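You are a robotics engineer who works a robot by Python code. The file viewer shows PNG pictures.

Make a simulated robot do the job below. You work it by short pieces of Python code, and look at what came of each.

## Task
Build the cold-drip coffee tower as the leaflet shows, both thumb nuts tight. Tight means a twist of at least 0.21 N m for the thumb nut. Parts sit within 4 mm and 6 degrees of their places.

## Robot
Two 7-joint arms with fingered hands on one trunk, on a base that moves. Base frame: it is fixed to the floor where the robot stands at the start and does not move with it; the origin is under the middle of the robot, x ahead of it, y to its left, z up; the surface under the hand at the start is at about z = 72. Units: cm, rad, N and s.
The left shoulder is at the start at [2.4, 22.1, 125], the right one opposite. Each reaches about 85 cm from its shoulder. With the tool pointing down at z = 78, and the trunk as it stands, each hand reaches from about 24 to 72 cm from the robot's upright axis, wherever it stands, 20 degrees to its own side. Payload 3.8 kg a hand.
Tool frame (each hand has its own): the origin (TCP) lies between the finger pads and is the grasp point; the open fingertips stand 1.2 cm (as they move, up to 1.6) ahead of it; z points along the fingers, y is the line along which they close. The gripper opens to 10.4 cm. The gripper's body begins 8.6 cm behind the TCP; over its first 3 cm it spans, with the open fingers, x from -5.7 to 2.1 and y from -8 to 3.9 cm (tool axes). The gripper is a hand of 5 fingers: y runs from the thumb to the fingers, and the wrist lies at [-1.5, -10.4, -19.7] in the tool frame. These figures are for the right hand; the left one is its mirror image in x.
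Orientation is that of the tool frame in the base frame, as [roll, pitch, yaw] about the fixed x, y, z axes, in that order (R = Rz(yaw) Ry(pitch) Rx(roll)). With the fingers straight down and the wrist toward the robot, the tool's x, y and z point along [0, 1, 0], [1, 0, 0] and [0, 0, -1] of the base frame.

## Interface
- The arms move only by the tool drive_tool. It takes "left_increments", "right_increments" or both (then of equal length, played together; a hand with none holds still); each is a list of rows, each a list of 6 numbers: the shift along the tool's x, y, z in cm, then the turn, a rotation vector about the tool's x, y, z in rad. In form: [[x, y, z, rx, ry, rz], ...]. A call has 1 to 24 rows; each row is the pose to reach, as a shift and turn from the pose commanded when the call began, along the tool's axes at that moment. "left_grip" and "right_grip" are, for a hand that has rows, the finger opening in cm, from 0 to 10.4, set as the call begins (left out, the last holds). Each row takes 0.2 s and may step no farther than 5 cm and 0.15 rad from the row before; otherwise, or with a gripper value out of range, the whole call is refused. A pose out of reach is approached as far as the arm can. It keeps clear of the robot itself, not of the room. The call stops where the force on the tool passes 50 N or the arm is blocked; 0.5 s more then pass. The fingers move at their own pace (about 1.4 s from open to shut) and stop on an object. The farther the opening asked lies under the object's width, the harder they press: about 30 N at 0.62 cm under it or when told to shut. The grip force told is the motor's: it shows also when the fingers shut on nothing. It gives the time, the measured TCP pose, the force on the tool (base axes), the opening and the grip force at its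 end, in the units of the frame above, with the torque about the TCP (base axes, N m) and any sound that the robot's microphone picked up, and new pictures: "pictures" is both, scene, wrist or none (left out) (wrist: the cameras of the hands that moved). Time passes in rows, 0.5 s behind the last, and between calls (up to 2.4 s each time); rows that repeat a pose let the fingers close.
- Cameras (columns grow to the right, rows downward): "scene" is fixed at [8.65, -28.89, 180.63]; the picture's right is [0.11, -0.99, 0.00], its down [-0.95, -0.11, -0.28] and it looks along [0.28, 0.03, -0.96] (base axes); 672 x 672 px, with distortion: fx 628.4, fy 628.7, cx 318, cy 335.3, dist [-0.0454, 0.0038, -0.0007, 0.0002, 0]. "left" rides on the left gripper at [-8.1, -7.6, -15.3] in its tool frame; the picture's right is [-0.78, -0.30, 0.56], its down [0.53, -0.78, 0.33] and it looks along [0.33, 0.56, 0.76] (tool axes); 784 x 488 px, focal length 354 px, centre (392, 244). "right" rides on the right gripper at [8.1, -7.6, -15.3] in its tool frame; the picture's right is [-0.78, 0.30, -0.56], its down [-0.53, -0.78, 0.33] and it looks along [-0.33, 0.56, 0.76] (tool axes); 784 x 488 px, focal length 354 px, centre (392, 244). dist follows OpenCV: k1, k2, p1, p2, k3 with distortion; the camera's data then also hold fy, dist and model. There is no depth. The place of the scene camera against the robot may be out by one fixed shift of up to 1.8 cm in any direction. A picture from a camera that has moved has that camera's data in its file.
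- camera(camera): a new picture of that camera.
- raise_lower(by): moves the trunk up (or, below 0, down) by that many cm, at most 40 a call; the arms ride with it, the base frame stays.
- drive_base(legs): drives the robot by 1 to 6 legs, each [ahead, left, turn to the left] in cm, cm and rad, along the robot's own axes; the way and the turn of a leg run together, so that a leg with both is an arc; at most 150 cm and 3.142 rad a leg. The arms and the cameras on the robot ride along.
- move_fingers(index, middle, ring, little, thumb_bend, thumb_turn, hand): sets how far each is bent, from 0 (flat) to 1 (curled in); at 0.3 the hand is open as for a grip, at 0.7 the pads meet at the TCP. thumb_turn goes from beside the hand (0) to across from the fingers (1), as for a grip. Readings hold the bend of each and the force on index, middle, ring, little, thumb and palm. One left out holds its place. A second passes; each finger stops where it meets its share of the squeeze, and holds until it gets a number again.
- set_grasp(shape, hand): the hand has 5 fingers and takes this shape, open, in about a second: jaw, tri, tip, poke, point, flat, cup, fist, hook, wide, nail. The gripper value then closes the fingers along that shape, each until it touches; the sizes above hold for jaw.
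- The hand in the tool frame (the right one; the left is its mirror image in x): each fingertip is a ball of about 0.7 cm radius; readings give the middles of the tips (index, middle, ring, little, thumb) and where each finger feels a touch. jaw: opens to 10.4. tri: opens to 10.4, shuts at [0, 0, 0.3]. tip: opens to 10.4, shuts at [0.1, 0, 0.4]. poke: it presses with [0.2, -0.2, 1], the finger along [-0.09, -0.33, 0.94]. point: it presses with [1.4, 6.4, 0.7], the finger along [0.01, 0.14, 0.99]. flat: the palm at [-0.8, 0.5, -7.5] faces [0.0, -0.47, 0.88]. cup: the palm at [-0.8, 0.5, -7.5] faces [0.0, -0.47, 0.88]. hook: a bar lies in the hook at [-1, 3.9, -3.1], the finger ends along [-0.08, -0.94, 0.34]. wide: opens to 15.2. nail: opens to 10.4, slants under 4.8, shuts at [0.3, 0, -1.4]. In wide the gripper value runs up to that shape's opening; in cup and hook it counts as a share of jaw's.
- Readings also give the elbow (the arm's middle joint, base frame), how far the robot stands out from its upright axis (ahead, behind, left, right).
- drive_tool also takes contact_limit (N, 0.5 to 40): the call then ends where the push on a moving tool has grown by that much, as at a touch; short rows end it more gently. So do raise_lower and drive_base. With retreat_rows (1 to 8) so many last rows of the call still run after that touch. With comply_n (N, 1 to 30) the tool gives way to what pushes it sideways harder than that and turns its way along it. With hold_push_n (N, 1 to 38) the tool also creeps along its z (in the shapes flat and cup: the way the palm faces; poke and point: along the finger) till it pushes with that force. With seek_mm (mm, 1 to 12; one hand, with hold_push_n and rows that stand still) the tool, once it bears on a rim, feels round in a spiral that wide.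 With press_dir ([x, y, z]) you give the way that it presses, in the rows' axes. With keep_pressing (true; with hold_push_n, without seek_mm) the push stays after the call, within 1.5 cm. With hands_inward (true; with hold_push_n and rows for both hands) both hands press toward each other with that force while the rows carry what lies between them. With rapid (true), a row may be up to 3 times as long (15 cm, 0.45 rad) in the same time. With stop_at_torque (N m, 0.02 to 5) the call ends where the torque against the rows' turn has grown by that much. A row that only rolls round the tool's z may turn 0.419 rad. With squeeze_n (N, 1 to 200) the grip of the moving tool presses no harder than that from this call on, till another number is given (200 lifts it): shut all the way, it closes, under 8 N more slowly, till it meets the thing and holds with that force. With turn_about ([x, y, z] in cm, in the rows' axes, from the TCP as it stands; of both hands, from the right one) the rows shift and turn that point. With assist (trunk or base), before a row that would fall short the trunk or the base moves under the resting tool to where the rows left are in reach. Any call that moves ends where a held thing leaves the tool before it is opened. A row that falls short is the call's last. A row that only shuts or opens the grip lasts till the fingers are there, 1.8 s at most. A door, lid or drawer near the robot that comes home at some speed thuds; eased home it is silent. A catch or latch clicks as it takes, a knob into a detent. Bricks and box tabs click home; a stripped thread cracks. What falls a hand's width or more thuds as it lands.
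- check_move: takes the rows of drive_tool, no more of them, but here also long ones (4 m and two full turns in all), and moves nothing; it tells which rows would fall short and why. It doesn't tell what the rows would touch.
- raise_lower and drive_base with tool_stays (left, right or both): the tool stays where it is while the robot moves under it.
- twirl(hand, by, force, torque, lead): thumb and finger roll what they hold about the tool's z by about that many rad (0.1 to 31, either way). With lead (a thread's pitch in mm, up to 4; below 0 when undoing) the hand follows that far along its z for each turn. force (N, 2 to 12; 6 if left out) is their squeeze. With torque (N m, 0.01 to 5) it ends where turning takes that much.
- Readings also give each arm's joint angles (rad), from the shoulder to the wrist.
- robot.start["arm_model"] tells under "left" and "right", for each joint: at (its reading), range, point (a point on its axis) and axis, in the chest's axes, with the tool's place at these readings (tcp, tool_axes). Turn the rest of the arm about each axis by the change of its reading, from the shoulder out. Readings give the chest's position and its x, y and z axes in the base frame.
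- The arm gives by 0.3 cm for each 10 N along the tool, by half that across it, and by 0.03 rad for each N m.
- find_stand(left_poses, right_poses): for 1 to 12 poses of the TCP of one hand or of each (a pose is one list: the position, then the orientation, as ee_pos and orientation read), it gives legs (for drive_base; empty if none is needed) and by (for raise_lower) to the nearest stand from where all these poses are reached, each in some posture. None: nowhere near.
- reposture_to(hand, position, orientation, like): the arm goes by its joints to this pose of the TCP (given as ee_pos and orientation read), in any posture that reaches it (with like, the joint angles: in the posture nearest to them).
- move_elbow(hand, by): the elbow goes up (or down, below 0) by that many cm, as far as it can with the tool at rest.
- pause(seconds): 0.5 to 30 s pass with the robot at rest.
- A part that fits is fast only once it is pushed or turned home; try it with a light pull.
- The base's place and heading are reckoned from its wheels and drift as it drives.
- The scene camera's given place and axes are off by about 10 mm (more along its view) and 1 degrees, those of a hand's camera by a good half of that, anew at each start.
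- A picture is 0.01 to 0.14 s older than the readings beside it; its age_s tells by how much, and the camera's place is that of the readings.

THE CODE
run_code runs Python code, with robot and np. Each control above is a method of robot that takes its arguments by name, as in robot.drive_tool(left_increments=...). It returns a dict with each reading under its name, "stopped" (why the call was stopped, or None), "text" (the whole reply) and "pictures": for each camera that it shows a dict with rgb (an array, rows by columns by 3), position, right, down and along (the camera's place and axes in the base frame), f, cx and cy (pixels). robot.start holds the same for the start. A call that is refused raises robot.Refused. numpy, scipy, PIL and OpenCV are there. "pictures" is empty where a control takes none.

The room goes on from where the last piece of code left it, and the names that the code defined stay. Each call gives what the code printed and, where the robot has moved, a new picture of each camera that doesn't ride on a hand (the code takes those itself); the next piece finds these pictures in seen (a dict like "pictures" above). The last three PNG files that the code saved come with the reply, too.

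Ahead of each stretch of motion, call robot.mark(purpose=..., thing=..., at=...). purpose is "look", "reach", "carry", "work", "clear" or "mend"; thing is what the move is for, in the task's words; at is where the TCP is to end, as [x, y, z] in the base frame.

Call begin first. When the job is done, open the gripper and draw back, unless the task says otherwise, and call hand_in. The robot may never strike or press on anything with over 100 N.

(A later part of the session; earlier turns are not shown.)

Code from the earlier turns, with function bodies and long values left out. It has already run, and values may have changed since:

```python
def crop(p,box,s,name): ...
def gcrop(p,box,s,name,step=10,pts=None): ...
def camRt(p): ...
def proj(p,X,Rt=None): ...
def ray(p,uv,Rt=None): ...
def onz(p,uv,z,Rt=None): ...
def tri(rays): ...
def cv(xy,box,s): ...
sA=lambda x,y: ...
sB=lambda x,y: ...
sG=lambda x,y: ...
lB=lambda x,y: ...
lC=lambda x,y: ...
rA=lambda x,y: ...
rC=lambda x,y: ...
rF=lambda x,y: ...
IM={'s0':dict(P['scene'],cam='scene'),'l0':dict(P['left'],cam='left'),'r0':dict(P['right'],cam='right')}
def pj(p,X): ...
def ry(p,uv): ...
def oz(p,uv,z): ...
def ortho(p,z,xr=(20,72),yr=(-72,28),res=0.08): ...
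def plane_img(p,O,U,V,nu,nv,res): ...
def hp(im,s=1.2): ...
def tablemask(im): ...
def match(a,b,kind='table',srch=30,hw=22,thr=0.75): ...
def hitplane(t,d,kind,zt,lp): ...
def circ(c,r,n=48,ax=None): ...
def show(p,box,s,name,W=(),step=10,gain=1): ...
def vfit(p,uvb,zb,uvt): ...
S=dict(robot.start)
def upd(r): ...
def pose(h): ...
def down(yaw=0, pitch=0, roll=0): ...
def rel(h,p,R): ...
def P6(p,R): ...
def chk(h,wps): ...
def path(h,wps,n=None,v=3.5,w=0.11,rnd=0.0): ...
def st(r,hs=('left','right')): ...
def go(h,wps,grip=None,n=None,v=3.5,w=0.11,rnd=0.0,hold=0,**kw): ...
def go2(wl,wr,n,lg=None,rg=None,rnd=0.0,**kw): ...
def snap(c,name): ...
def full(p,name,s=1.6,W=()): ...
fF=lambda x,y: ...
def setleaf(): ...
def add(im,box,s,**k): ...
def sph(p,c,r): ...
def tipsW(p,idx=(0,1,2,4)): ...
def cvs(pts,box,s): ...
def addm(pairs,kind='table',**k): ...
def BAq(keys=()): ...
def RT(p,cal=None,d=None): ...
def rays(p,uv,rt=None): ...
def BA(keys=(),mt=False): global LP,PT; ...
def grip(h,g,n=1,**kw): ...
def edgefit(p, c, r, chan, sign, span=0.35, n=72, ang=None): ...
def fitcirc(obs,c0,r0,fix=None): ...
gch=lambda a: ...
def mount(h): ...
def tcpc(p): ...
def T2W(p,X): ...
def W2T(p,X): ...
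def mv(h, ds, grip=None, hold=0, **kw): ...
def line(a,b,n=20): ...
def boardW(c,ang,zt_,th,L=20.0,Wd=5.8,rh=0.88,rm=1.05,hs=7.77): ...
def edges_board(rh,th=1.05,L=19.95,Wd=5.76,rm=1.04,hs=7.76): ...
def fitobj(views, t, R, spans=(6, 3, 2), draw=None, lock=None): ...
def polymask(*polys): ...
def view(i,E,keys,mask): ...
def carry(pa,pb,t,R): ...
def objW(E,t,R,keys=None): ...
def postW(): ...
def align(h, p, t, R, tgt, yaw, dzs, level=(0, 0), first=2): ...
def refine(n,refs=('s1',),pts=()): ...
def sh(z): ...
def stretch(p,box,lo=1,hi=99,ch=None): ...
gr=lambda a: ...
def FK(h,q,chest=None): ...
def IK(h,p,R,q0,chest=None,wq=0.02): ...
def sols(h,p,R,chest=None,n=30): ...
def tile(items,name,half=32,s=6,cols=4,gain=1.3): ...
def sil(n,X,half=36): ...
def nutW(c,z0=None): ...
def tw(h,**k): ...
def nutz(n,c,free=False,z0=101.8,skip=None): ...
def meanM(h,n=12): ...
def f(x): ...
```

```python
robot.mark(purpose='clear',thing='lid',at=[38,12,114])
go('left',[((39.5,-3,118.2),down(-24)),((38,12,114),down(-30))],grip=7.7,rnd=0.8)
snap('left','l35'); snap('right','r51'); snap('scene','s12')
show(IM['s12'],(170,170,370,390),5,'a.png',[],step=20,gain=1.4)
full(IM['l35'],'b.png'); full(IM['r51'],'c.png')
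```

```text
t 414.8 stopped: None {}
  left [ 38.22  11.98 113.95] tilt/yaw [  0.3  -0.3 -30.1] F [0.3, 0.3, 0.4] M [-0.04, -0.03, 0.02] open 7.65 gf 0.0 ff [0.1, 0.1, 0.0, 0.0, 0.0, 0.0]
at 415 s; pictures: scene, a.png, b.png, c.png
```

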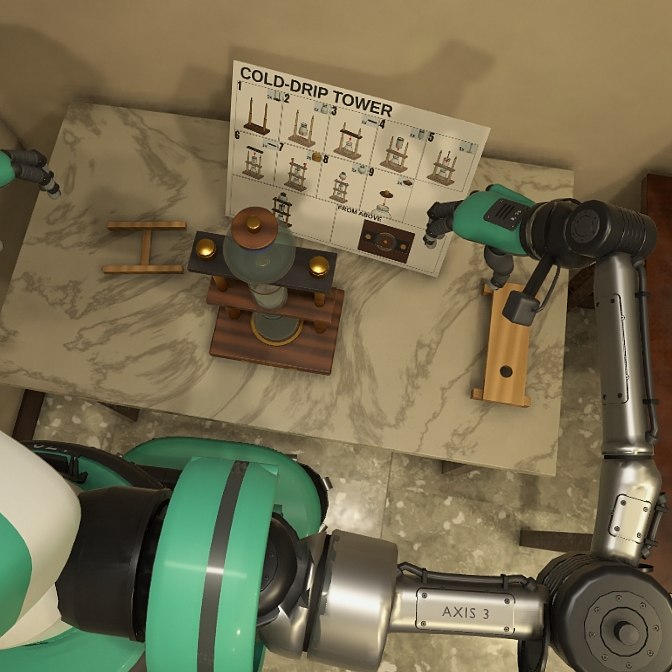

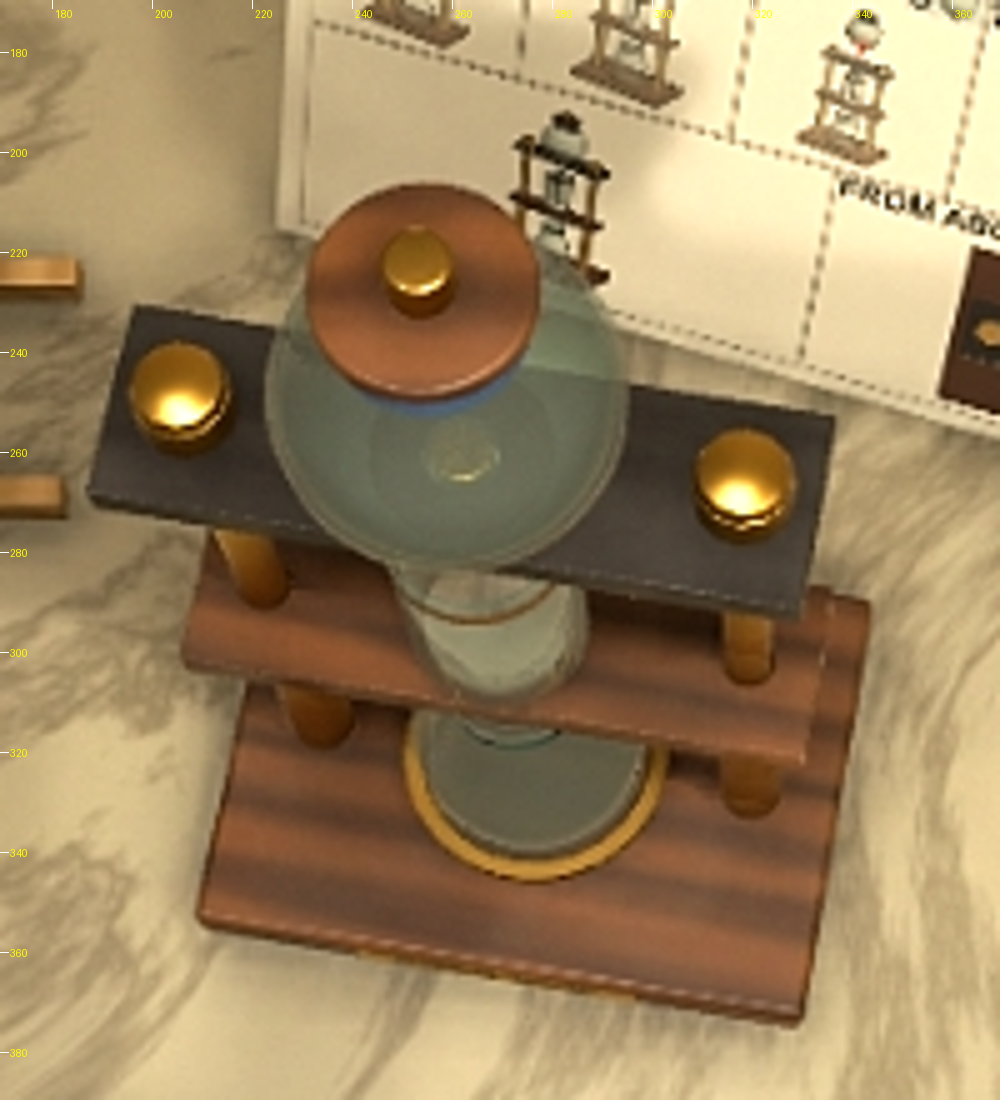

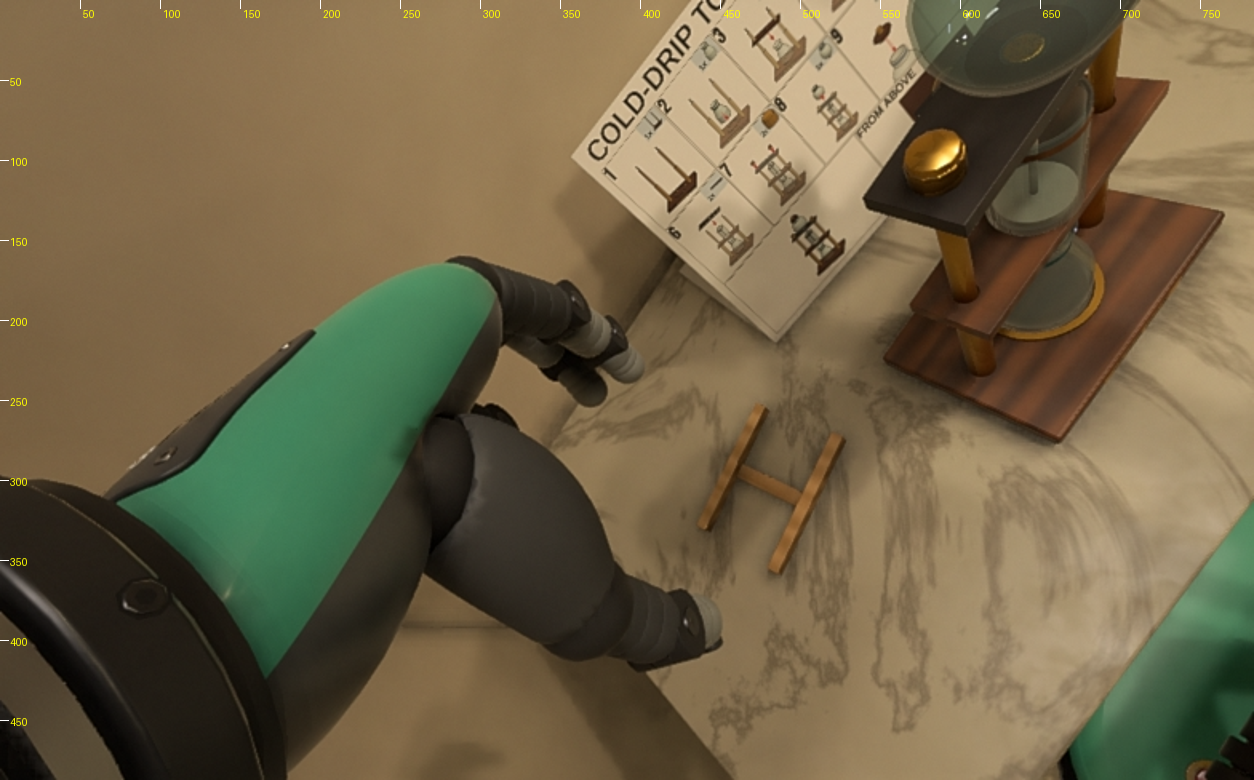

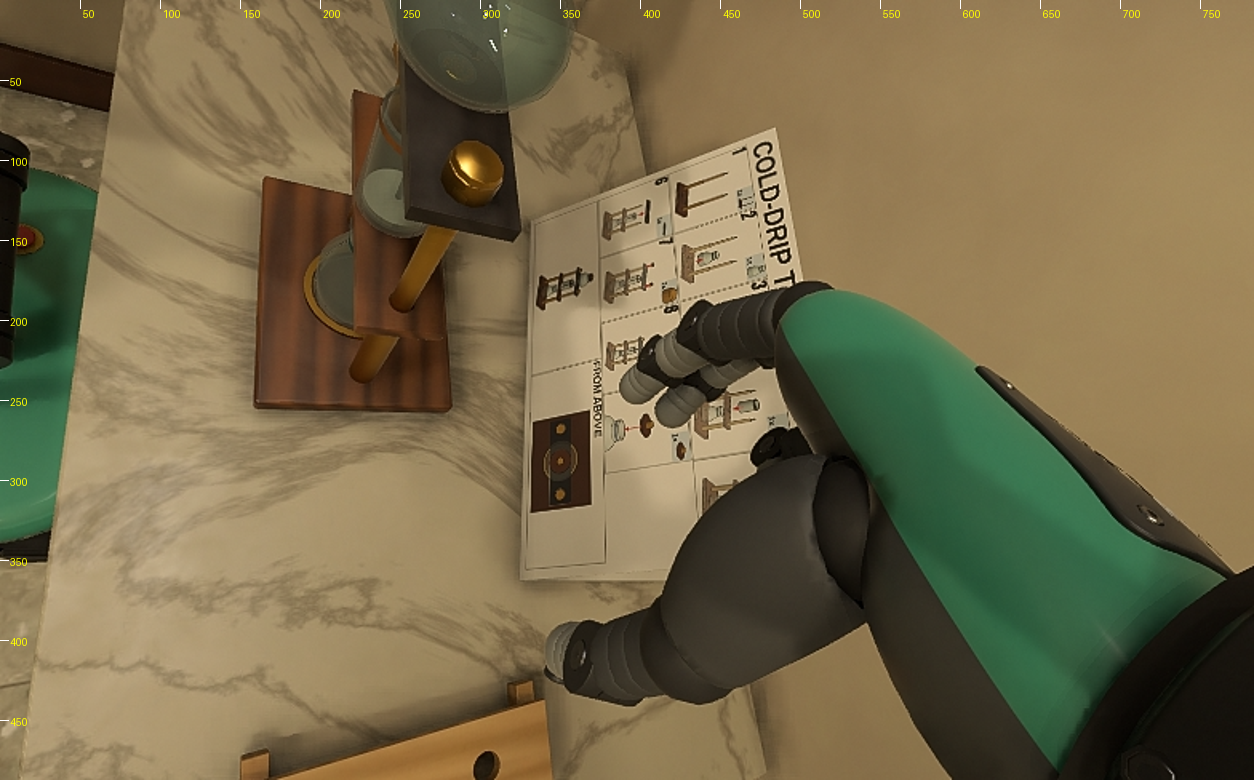

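```python
from PIL import Image
a=robot.start['pictures']['scene']['rgb'] if 'pictures' in robot.start else robot.start['scene']['rgb']
b=IM['s12']['rgb']
Image.fromarray(np.vstack([a[40:480,:600],b[40:480,:600]])).resize((900,1320),Image.LANCZOS).save('a.png')
try: refine('s12',('s8','l31'))
except Exception as e: print('refine',e)
show(IM['s12'],(210,190,310,300),10,'b.png',[circ([40.58,-15.9,111.33],2.93),circ([40.58,-15.9,113.0],0.85)],step=20,gain=1.4)
show(IM['l35'],(530,0,780,290),4,'c.png',[],step=20,gain=1.6)
```

```text
refine 'tcp'
at 415 s; pictures: a.png, b.png, c.png
```

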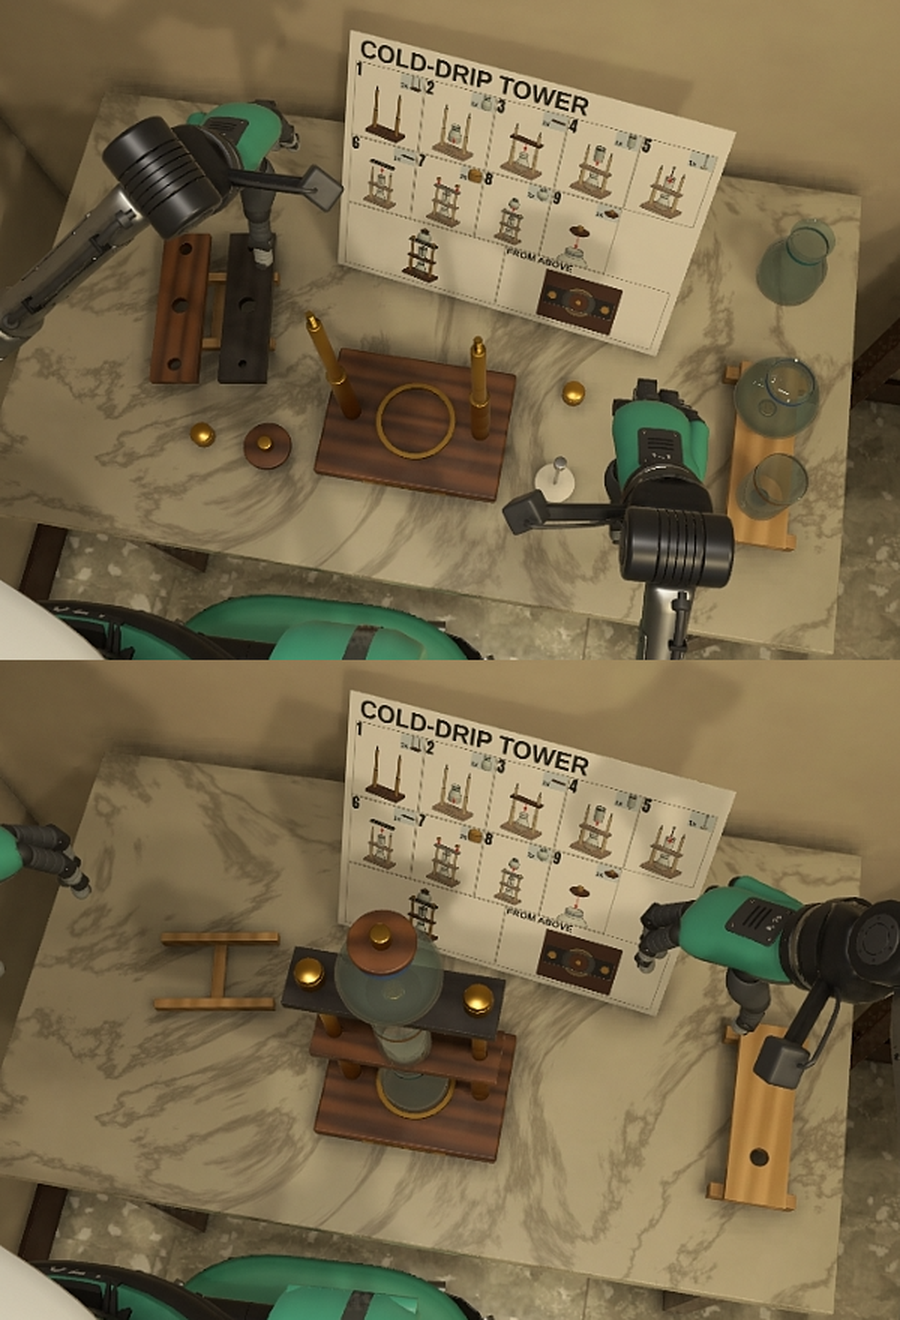

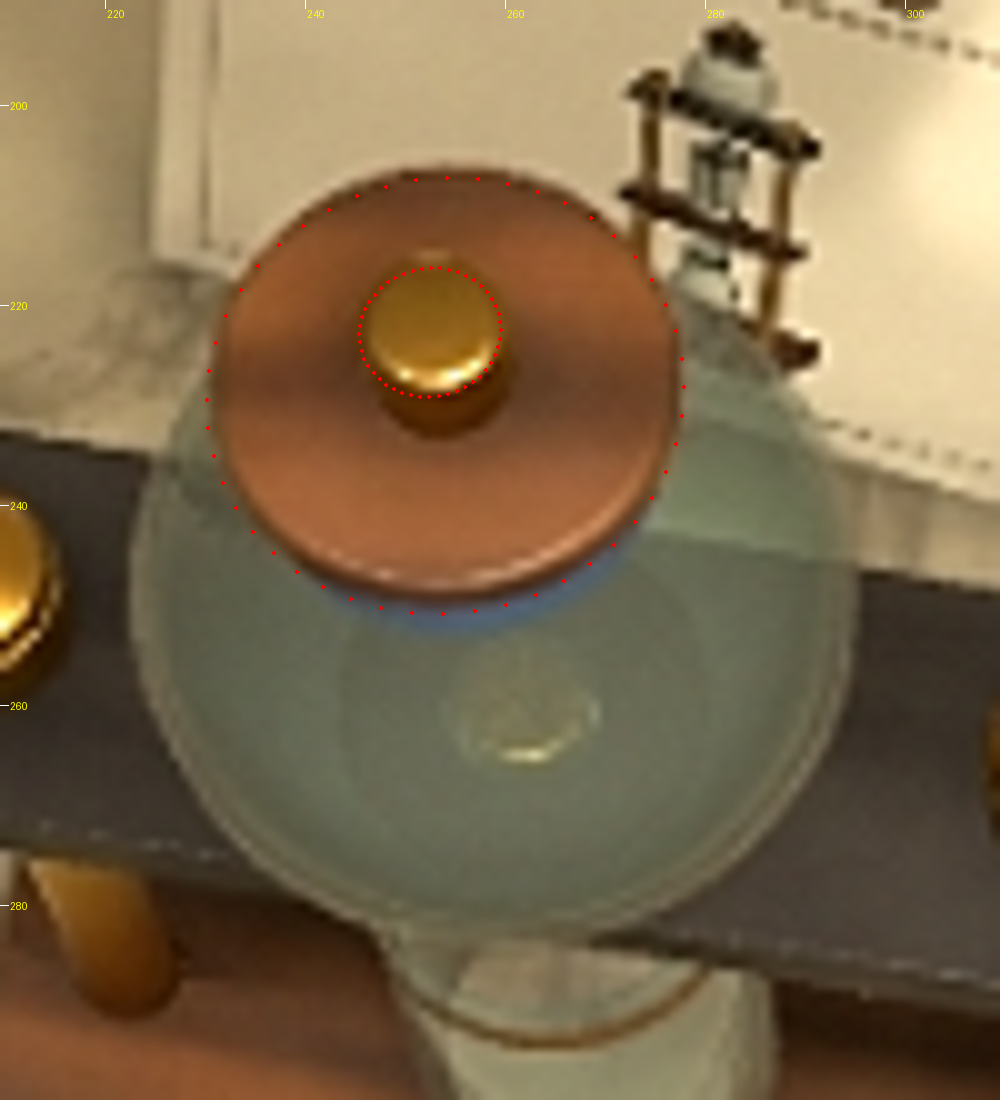

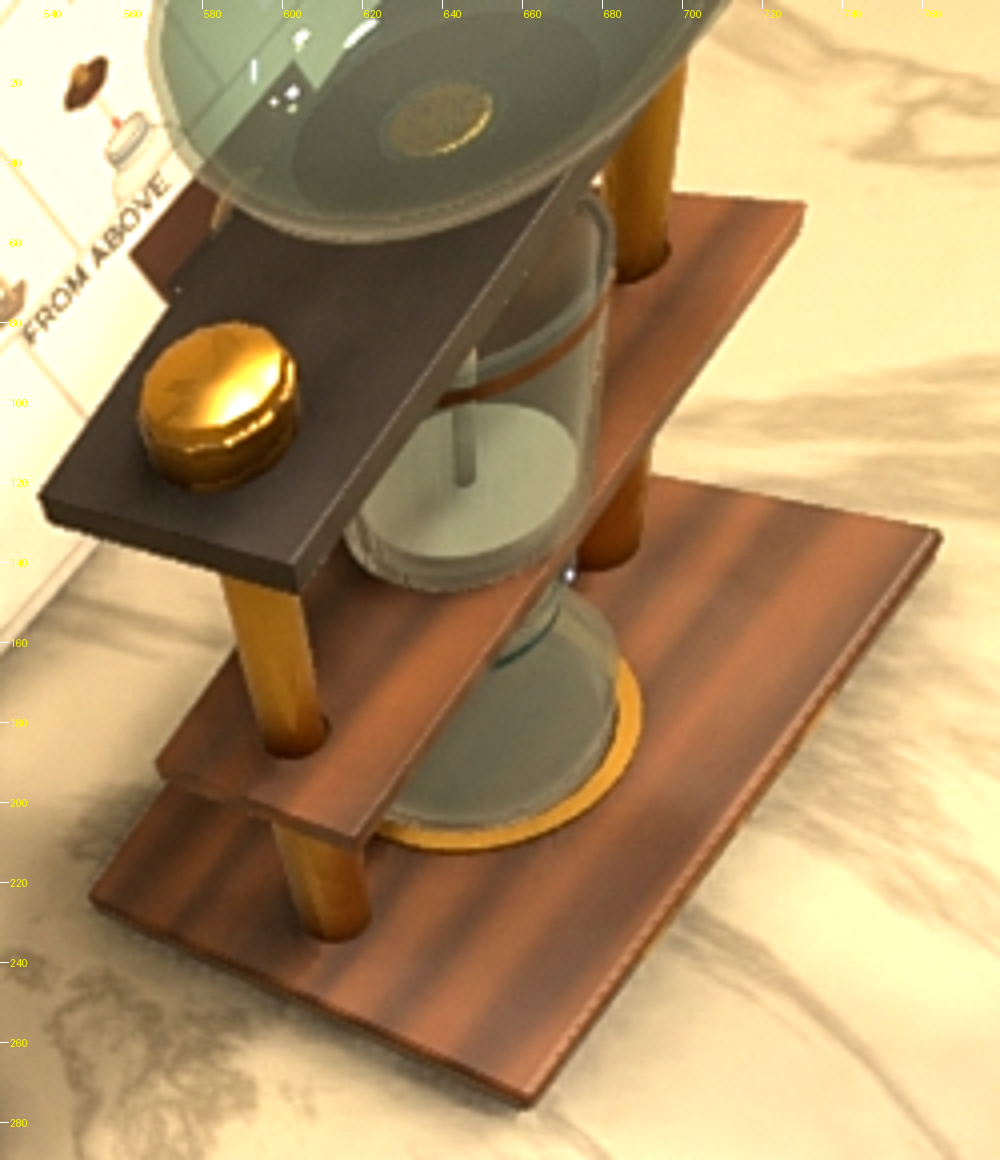

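Request:
hand_in()

```text
Handed in.
```

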